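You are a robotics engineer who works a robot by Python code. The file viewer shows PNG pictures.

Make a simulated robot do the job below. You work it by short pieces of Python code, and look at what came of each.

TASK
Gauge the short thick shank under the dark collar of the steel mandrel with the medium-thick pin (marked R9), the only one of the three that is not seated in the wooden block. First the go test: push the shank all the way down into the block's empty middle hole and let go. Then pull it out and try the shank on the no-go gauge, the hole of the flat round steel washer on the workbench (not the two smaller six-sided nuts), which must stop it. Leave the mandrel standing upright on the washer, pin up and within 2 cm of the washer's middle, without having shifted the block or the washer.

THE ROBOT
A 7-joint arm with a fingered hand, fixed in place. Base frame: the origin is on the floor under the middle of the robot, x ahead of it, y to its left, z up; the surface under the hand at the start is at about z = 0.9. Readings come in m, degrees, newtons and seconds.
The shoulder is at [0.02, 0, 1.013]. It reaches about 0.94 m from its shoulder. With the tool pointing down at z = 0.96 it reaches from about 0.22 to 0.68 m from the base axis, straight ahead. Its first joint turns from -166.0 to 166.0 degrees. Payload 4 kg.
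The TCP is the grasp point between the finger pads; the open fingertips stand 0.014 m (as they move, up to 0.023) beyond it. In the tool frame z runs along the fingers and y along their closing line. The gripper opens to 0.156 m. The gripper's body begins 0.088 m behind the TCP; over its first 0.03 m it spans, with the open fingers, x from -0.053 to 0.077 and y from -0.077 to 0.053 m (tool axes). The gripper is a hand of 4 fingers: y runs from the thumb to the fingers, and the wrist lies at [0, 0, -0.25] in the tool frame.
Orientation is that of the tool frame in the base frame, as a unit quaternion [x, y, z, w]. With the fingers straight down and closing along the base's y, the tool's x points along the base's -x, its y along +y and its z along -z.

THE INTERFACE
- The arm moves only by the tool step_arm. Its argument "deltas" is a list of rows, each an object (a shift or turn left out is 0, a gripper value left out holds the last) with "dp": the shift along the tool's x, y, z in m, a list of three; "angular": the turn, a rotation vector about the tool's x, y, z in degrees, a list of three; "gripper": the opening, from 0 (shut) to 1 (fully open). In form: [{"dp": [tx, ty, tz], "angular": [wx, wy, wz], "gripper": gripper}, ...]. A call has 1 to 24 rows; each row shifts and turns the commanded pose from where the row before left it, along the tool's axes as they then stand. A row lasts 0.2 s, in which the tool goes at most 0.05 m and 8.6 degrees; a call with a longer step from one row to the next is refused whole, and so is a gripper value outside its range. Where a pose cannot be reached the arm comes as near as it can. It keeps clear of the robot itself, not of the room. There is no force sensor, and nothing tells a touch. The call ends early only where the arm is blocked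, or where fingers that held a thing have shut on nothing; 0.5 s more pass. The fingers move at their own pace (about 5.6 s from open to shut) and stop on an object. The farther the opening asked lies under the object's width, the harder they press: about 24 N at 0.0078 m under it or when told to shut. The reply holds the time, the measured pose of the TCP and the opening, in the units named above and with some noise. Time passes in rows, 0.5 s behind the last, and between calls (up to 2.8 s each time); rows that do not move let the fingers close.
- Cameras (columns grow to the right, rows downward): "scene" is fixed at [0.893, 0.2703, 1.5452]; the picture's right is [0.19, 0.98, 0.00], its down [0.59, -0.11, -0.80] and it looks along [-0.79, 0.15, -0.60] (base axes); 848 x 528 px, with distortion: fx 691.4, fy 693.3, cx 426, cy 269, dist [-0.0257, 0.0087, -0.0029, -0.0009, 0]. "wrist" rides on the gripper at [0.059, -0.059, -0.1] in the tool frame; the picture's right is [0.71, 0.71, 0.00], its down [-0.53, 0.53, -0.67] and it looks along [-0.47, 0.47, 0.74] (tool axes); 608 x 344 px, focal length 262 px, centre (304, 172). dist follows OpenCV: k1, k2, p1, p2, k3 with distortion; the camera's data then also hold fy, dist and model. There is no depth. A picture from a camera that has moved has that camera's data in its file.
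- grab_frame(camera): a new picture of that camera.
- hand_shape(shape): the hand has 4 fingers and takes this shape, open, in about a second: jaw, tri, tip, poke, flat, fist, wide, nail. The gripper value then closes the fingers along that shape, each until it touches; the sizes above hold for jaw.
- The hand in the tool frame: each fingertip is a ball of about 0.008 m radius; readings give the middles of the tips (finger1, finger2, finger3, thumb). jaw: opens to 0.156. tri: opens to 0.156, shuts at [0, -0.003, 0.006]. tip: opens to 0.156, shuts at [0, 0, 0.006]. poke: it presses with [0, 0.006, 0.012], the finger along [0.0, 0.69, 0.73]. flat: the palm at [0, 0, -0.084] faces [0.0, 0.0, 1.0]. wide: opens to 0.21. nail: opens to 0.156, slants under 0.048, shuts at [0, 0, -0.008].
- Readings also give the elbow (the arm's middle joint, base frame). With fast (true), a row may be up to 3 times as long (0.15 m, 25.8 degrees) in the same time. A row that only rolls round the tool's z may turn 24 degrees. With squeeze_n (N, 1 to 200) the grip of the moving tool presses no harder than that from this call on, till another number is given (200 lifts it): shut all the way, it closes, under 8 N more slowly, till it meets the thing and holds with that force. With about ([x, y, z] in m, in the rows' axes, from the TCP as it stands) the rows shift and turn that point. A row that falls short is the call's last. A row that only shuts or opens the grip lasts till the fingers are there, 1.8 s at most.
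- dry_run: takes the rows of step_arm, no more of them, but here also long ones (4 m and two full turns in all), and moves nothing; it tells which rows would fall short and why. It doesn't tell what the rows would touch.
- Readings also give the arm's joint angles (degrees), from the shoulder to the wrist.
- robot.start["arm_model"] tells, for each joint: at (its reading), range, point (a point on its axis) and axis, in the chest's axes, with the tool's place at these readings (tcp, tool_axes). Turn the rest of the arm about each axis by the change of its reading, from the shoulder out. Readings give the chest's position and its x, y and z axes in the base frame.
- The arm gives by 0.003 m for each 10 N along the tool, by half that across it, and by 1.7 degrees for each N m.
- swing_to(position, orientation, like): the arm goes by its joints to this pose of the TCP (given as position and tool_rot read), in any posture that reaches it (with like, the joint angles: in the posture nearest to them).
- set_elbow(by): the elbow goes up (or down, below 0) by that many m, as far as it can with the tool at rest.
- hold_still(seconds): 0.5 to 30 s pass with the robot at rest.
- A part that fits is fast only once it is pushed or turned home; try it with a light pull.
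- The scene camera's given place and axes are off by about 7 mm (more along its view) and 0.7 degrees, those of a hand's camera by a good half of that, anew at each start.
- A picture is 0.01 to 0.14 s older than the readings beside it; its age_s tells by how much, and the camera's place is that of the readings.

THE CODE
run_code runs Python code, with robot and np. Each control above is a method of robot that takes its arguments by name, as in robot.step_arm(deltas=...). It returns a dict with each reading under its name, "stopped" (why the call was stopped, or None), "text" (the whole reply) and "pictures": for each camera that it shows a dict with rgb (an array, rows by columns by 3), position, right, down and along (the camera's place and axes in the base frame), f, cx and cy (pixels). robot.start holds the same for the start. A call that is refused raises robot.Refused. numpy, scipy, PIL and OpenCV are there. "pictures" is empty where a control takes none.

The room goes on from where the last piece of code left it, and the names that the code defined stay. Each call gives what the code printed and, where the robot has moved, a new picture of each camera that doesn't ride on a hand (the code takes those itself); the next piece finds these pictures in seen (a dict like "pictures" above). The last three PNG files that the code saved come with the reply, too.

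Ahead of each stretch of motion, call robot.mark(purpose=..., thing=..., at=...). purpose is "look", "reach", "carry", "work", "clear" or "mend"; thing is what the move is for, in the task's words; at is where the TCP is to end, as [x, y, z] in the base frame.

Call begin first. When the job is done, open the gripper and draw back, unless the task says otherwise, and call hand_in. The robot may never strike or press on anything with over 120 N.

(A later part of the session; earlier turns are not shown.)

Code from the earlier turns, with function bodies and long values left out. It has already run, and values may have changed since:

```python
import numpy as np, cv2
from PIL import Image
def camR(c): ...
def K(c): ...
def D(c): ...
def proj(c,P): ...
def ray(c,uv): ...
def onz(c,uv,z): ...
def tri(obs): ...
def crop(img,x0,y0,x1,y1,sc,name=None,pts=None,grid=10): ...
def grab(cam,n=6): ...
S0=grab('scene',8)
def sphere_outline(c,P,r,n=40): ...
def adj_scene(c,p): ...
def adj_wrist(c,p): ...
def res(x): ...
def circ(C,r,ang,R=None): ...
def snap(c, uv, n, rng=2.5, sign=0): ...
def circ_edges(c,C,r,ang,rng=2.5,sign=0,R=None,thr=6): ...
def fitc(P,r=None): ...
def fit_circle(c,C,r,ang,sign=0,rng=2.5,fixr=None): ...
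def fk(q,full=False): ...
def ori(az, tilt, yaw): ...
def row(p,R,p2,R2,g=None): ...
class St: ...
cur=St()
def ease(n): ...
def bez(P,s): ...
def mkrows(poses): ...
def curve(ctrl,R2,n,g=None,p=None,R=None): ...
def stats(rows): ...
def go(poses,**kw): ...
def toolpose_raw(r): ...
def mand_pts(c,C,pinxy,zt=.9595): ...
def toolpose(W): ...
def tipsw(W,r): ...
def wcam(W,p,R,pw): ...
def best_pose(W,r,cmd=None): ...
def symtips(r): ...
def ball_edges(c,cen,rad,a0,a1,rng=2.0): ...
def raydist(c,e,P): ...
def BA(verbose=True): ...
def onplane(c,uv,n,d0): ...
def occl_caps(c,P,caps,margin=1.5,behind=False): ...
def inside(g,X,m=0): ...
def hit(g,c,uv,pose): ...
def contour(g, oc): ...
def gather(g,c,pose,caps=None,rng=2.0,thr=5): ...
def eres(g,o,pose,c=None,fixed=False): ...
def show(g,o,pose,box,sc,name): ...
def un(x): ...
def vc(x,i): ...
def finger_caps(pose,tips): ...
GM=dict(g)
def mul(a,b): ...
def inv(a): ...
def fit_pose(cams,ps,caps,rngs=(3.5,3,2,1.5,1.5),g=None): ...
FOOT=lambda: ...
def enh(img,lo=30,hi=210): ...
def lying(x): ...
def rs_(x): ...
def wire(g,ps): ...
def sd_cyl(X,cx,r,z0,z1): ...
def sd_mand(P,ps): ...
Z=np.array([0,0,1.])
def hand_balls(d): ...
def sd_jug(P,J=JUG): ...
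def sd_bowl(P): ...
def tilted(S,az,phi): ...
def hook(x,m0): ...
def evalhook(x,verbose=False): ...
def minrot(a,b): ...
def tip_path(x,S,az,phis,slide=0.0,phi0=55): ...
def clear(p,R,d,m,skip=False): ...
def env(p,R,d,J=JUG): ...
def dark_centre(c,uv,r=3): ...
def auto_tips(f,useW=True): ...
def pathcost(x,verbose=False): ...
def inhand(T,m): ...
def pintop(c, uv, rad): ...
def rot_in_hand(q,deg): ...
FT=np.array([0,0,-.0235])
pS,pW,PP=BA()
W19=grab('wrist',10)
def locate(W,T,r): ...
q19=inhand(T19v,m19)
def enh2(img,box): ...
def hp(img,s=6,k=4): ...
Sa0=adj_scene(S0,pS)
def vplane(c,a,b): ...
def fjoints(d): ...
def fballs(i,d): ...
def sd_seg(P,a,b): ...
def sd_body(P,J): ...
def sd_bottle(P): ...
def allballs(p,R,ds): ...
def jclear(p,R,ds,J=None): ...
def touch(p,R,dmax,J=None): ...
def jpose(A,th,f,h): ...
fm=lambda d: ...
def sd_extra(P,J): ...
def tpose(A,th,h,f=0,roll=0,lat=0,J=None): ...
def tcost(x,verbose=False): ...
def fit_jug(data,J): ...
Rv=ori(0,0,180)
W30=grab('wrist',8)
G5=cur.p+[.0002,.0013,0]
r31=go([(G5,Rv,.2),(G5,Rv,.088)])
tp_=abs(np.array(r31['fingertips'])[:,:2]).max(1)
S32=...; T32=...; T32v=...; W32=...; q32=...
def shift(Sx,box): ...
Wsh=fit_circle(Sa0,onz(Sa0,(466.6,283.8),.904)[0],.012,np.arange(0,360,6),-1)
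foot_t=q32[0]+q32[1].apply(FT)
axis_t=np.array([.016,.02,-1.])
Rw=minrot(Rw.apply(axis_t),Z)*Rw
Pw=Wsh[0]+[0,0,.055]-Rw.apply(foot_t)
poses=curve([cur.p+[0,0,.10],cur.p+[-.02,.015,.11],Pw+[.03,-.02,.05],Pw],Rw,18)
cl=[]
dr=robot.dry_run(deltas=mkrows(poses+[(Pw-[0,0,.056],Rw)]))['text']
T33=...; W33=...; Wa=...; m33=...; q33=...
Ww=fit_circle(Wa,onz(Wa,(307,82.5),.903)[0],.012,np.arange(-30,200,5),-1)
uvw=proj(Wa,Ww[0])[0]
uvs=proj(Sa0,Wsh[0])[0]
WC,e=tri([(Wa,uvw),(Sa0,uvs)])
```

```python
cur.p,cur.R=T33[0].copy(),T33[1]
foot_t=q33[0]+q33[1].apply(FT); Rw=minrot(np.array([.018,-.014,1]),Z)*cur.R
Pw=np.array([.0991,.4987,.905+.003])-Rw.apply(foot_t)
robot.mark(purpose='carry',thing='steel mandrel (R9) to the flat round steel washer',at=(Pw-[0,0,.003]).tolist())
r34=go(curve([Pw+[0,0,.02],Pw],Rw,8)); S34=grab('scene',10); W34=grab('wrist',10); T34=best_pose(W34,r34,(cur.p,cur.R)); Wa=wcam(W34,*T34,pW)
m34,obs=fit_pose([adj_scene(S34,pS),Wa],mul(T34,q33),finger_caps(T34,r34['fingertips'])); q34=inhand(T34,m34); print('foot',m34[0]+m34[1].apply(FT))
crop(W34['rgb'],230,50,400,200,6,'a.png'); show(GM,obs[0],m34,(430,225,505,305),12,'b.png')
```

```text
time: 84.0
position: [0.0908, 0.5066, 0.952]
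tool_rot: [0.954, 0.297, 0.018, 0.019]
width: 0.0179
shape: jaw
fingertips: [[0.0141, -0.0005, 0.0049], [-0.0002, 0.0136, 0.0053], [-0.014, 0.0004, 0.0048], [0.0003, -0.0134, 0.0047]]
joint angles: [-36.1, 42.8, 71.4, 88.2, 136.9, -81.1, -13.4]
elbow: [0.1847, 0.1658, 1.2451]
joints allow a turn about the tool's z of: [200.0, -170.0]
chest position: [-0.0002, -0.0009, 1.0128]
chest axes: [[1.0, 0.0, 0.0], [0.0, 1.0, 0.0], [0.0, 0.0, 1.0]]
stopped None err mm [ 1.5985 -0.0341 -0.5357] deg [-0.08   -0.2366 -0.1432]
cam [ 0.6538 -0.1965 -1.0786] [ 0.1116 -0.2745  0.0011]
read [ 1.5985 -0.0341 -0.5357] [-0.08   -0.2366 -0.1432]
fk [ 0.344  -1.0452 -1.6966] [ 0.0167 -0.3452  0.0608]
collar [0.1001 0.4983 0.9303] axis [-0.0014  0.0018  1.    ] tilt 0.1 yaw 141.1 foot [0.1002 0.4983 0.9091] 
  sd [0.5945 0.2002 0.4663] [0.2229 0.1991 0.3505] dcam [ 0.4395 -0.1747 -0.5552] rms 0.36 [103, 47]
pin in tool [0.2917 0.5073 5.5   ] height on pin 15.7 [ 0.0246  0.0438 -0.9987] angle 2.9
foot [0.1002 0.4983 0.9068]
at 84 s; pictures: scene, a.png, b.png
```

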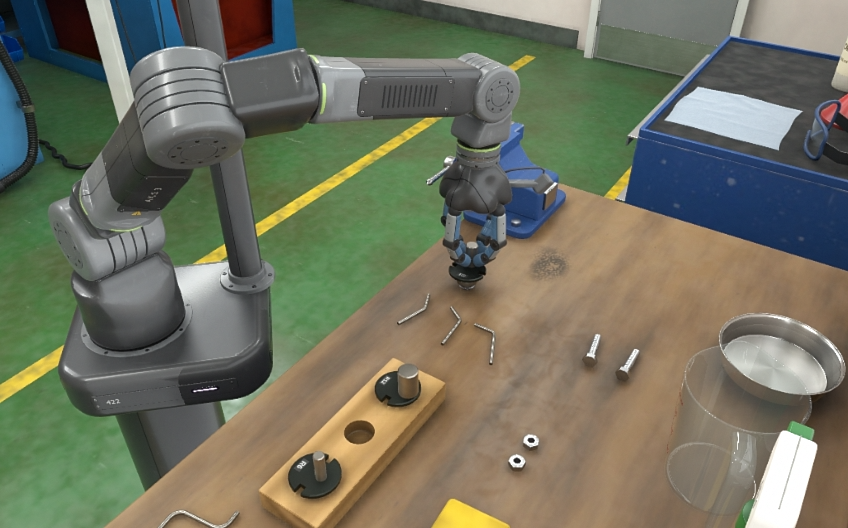

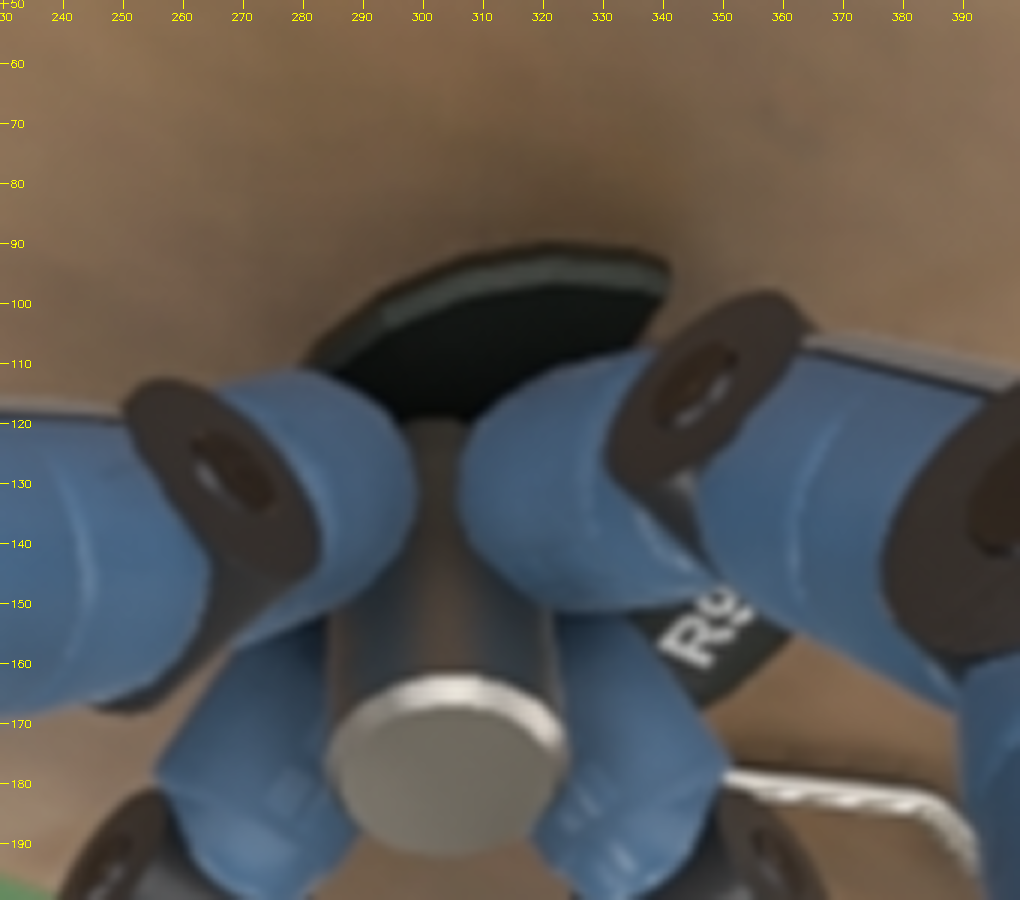

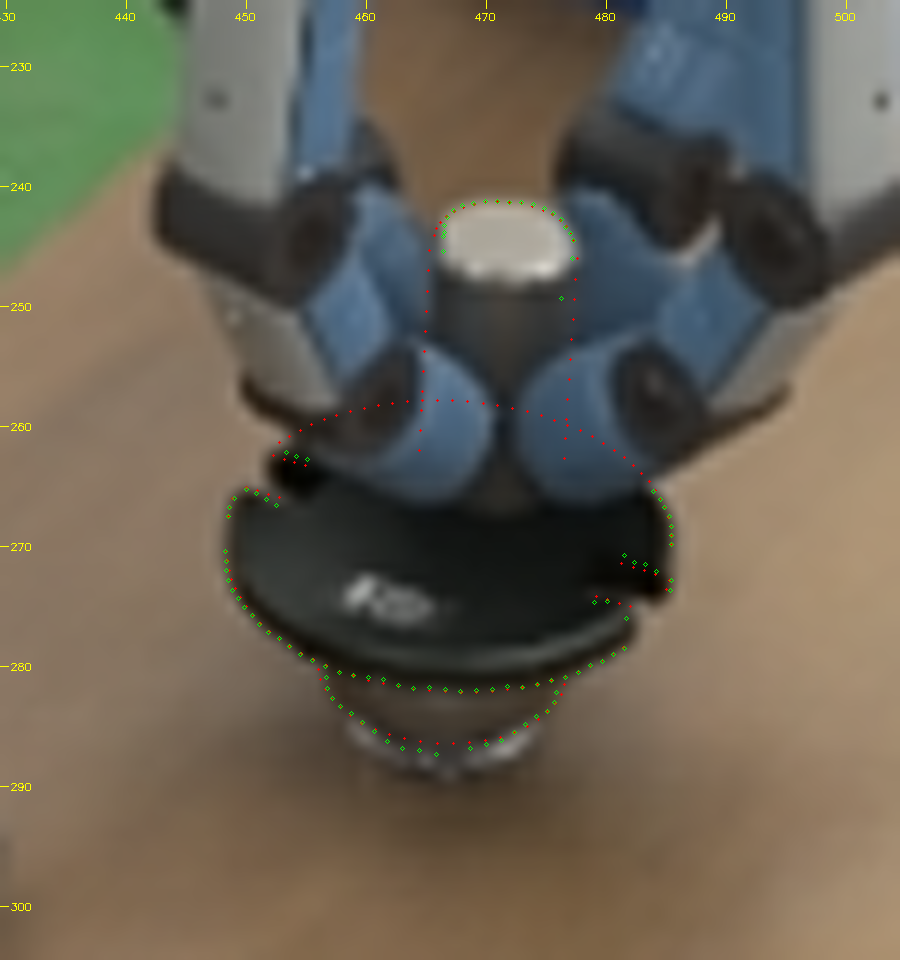

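```python
cur.p=T34[0].copy(); Pa=cur.p+[-.0009,.0004,0]
robot.mark(purpose='work',thing='no-go test: try the shank of mandrel R9 on the hole of the washer',at=(Pa-[0,0,.0045]).tolist())
r35=go([(Pa-[0,0,z],Rw) for z in (.0008,.002,.0032,.0044,.0054,.006)]); S35=grab('scene',10); W35=grab('wrist',10); T35=best_pose(W35,r35,(cur.p,cur.R)); Wa=wcam(W35,*T35,pW)
m35,obs=fit_pose([adj_scene(S35,pS),Wa],mul(T35,q34),finger_caps(T35,r35['fingertips'])); q35=inhand(T35,m35); print('foot',m35[0]+m35[1].apply(FT))
Image.fromarray(np.hstack([crop(W['rgb'],270,80,370,200,5) for W in (W34,W35)])).save('a.png')
Image.fromarray(np.hstack([crop(S['rgb'],440,235,495,300,10) for S in (S34,S35)])).save('b.png')
```

```text
time: 85.2
position: [0.0882, 0.5068, 0.9485]
tool_rot: [0.954, 0.297, 0.018, 0.019]
width: 0.0179
shape: jaw
fingertips: [[0.0141, -0.0005, 0.0049], [-0.0002, 0.0136, 0.0053], [-0.014, 0.0004, 0.0048], [0.0003, -0.0134, 0.0047]]
joint angles: [-36.3, 43.1, 71.2, 88.3, 136.7, -80.7, -13.1]
elbow: [0.188, 0.1651, 1.2449]
joints allow a turn about the tool's z of: [200.0, -170.0]
chest position: [-0.0002, -0.001, 1.0128]
chest axes: [[1.0, 0.0, 0.0], [0.0, 1.0, 0.0001], [0.0, -0.0001, 1.0]]
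stopped None err mm [-0.9669  0.1912  3.0679] deg [-0.08   -0.2366 -0.1432]
cam [-0.9413  1.5536  2.2473] [ 0.2404 -0.2118 -0.0139]
read [-0.9669  0.1912  3.0679] [-0.08   -0.2366 -0.1432]
fk [-0.4177  0.1755  2.1667] [ 0.1109 -0.242  -0.0678]
collar [0.0984 0.4991 0.9275] axis [-0.0172  0.0077  0.9998] tilt 1.1 yaw 141.3 foot [0.0988 0.4989 0.9063] 
  sd [0.4183 0.1603 0.3293] [0.2211 0.2405 0.3474] dcam [ 0.1563 -0.1575 -0.108 ] rms 0.31 [104, 47]
pin in tool [-0.1097  0.5055  5.5   ] height on pin 15.1 [ 0.0149  0.0284 -0.9995] angle 1.8
foot [0.0988 0.4989 0.904 ]
at 85 s; pictures: scene, a.png, b.png
```

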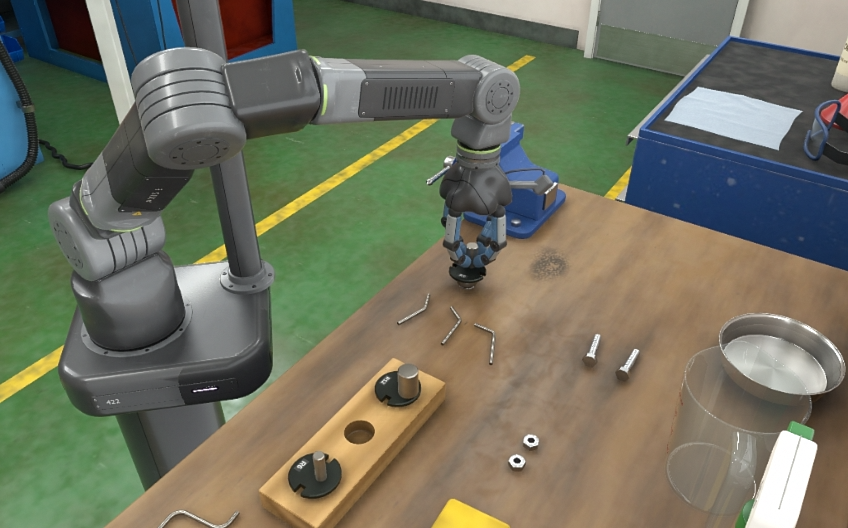

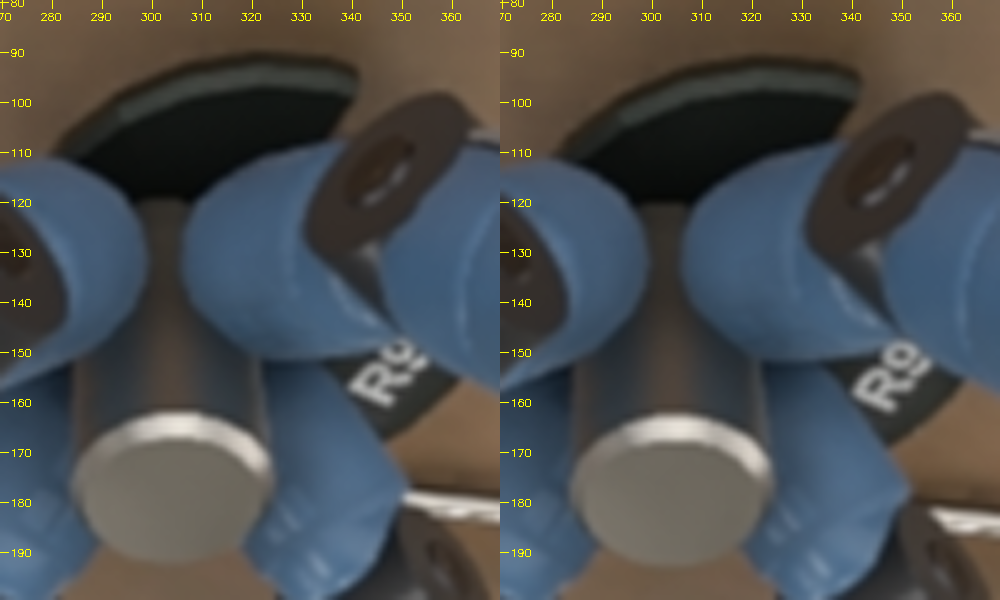

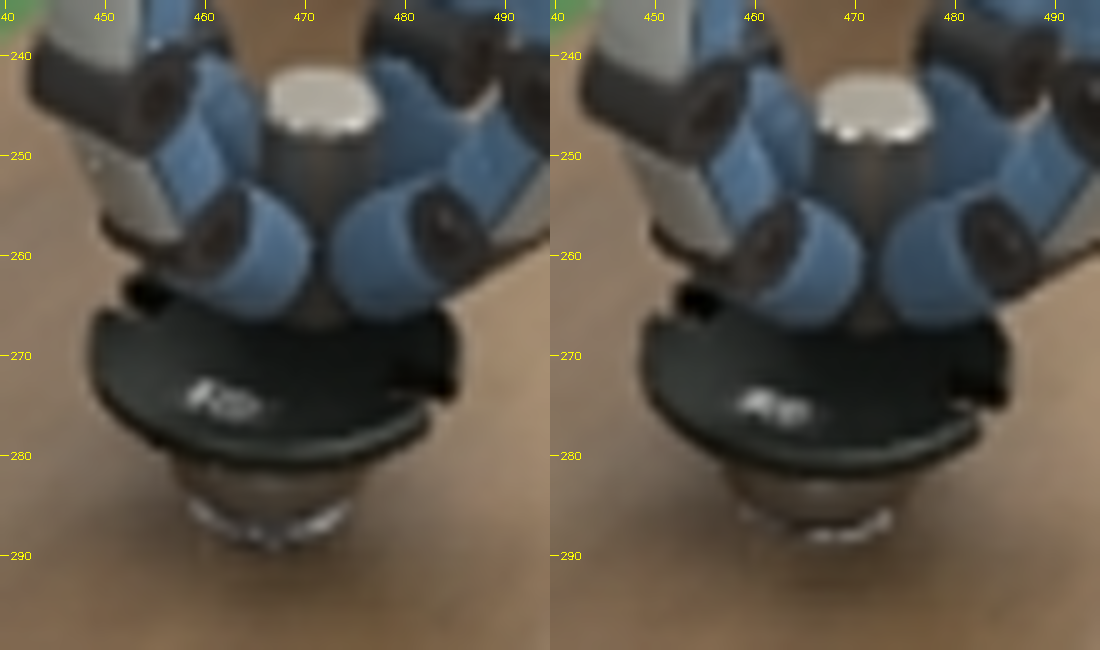

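```python
Pe=cur.p+[0,-.02,.16]
robot.mark(purpose='clear',thing='steel mandrel (R9) standing on the washer',at=Pe.tolist())
up=curve([cur.p+[0,0,.10],cur.p+[0,0,.13],Pe],ori(0,0,215),12)
poses=[(cur.p,cur.R,.27)]+[(p,R,.27 if i<1 else .65) for i,(p,R,_) in enumerate(up)]
print(robot.dry_run(deltas=mkrows(poses))['text'])
r36=go(poses); S36=grab('scene',10); W36=grab('wrist',10); T36=best_pose(W36,r36,(cur.p,cur.R)); Wa=wcam(W36,*T36,pW)
m36,obs=fit_pose([adj_scene(S36,pS),Wa],m35,finger_caps(T36,r36['fingertips'])); print('foot-washer mm',(m36[0]+m36[1].apply(FT)-WC)*1e3,'pin-washer',np.linalg.norm((m36[0]+m36[1].apply([GM['e'],0,.036])-WC)[:2]))
print('block',shift(S36,(250,475,285,515)),shift(S36,(428,372,455,410)))
Image.fromarray(np.hstack([crop(S['rgb'],440,232,495,300,10) for S in (S0,S36)])).save('a.png')
crop(W36['rgb'],0,0,608,344,2,'b.png',grid=50)
d=np.abs(S36['fl']-S0['fl']).max(2); Image.fromarray(np.clip(d*4,0,255).astype(np.uint8)).resize((1272,792)).save('c.png')
```

```text
every row is in reach
fingertips at the last pose, as now bent (base frame): [[0.1, 0.495, 1.1], [0.096, 0.475, 1.101], [0.077, 0.478, 1.1], [0.08, 0.498, 1.1]]
time: 89.2
position: [0.0879, 0.4851, 1.1051]
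tool_rot: [0.953, 0.302, 0.001, 0.0]
width: 0.1011
shape: jaw
fingertips: [[0.0584, 0.0004, 0.006], [-0.0002, 0.0577, 0.0064], [-0.0585, -0.0005, 0.0057], [-0.0003, -0.0581, 0.006]]
joint angles: [-33.3, 35.0, 79.5, 73.3, 145.1, -97.8, -19.8]
elbow: [0.1628, 0.1377, 1.2765]
joints allow a turn about the tool's z of: [200.0, -160.0]
chest position: [-0.0002, -0.0009, 1.0128]
chest axes: [[1.0, 0.0, 0.0], [0.0, 1.0, 0.0], [0.0, 0.0, 1.0]]
stopped None err mm [-1.2669 -1.5088 -0.3321] deg [ 0.0345 -0.1093  0.1662]
cam [-0.4998 -0.2379 -0.9817] [-0.0019 -0.2095 -0.0239]
read [-1.2669 -1.5088 -0.3321] [ 0.0345 -0.1093  0.1662]
fk [-0.7677 -0.3495 -0.3849] [ 0.0337 -0.2106 -0.0238]
collar [0.0999 0.4986 0.9282] axis [ 0.0032 -0.0048  1.    ] tilt 0.3 yaw 140.2 foot [0.0998 0.4987 0.907 ] 
  sd [1.0241 0.3126 0.7985] [0.2083 0.2072 0.392 ] dcam [ 1.1315  0.6827 -0.6866] rms 0.37 [134, 89]
foot-washer mm [0.4844 0.1814 2.9839] pin-washer 0.011338599268718925
block (0.999, array([-0.015 ,  0.0472], dtype=float32)) (0.971, array([ 0.9926, -0.023 ], dtype=float32))
at 89 s; pictures: scene, a.png, b.png, c.png
```

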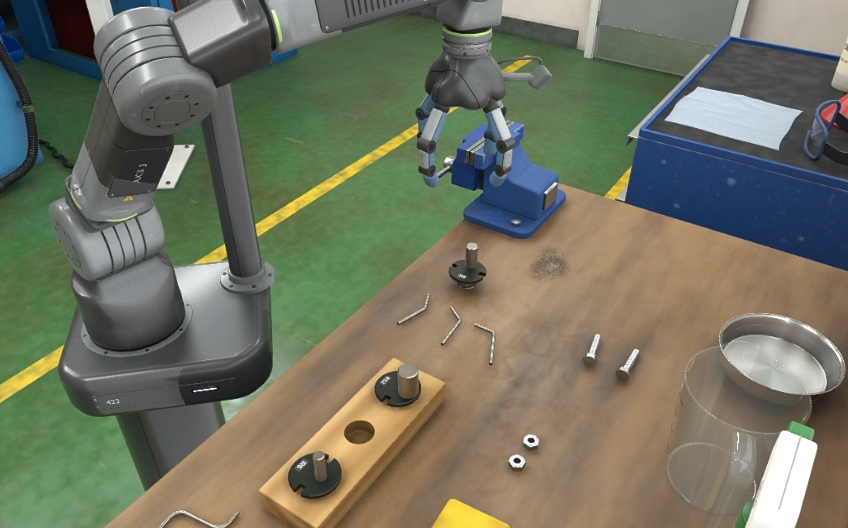

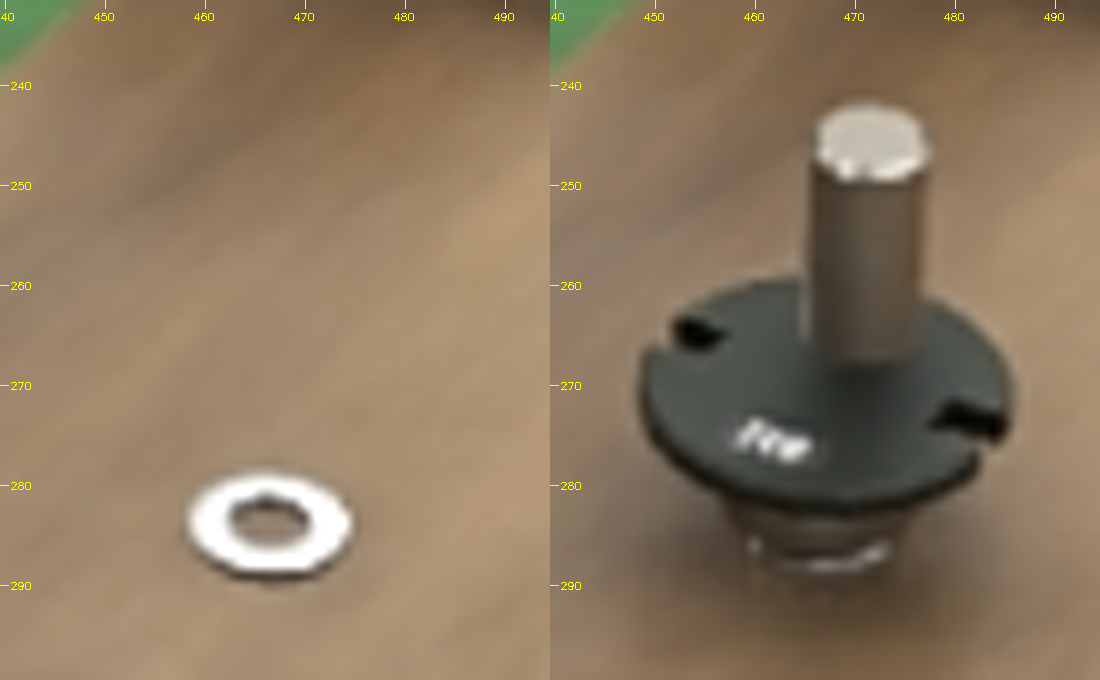

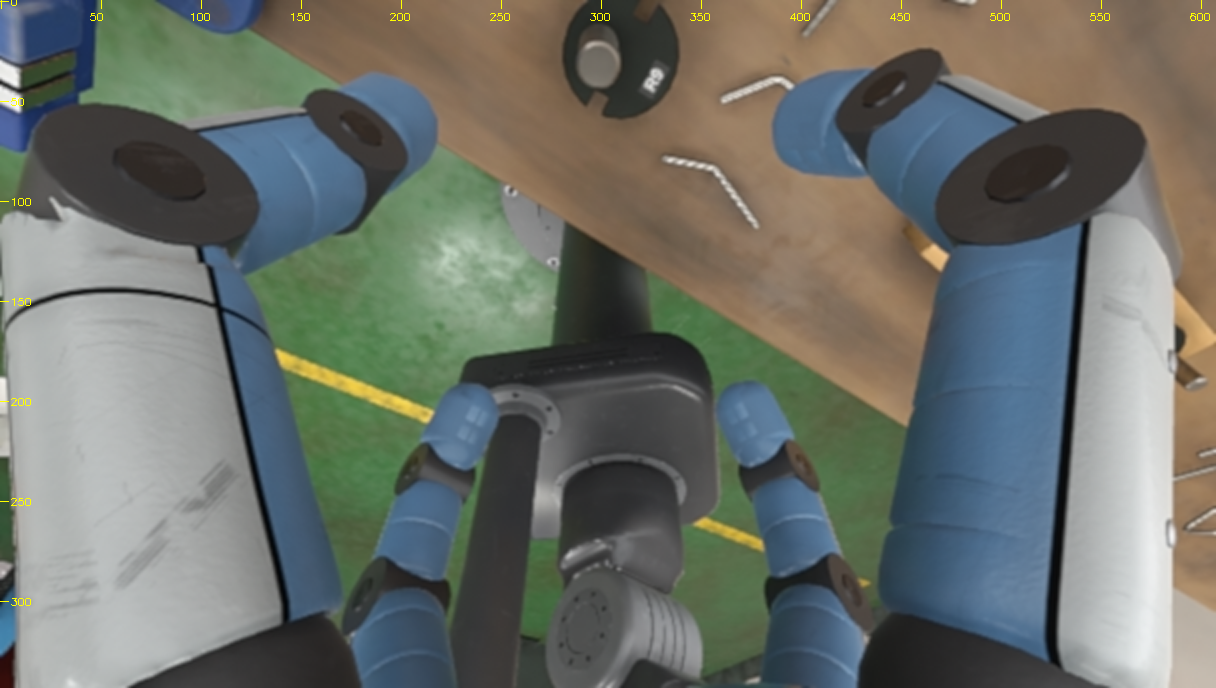

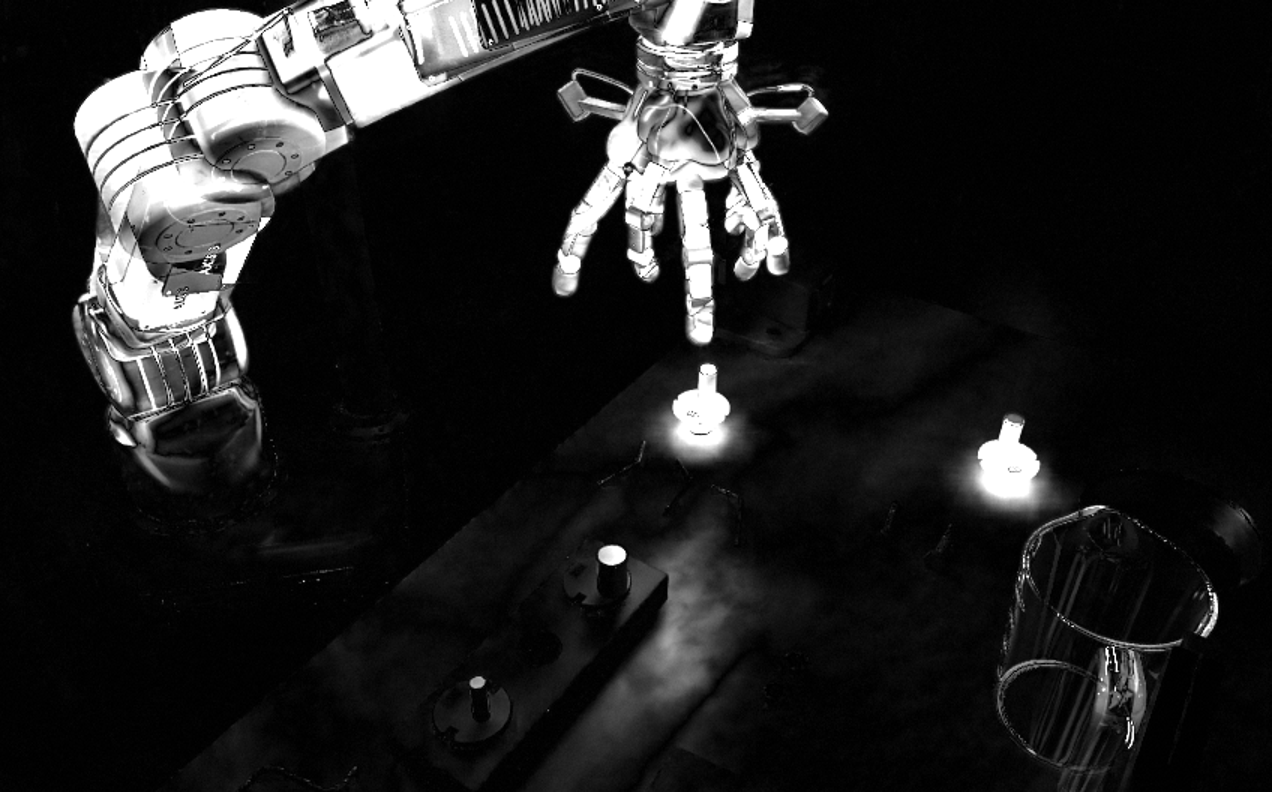

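Request:
hand_in()

```text
Handed in.
```

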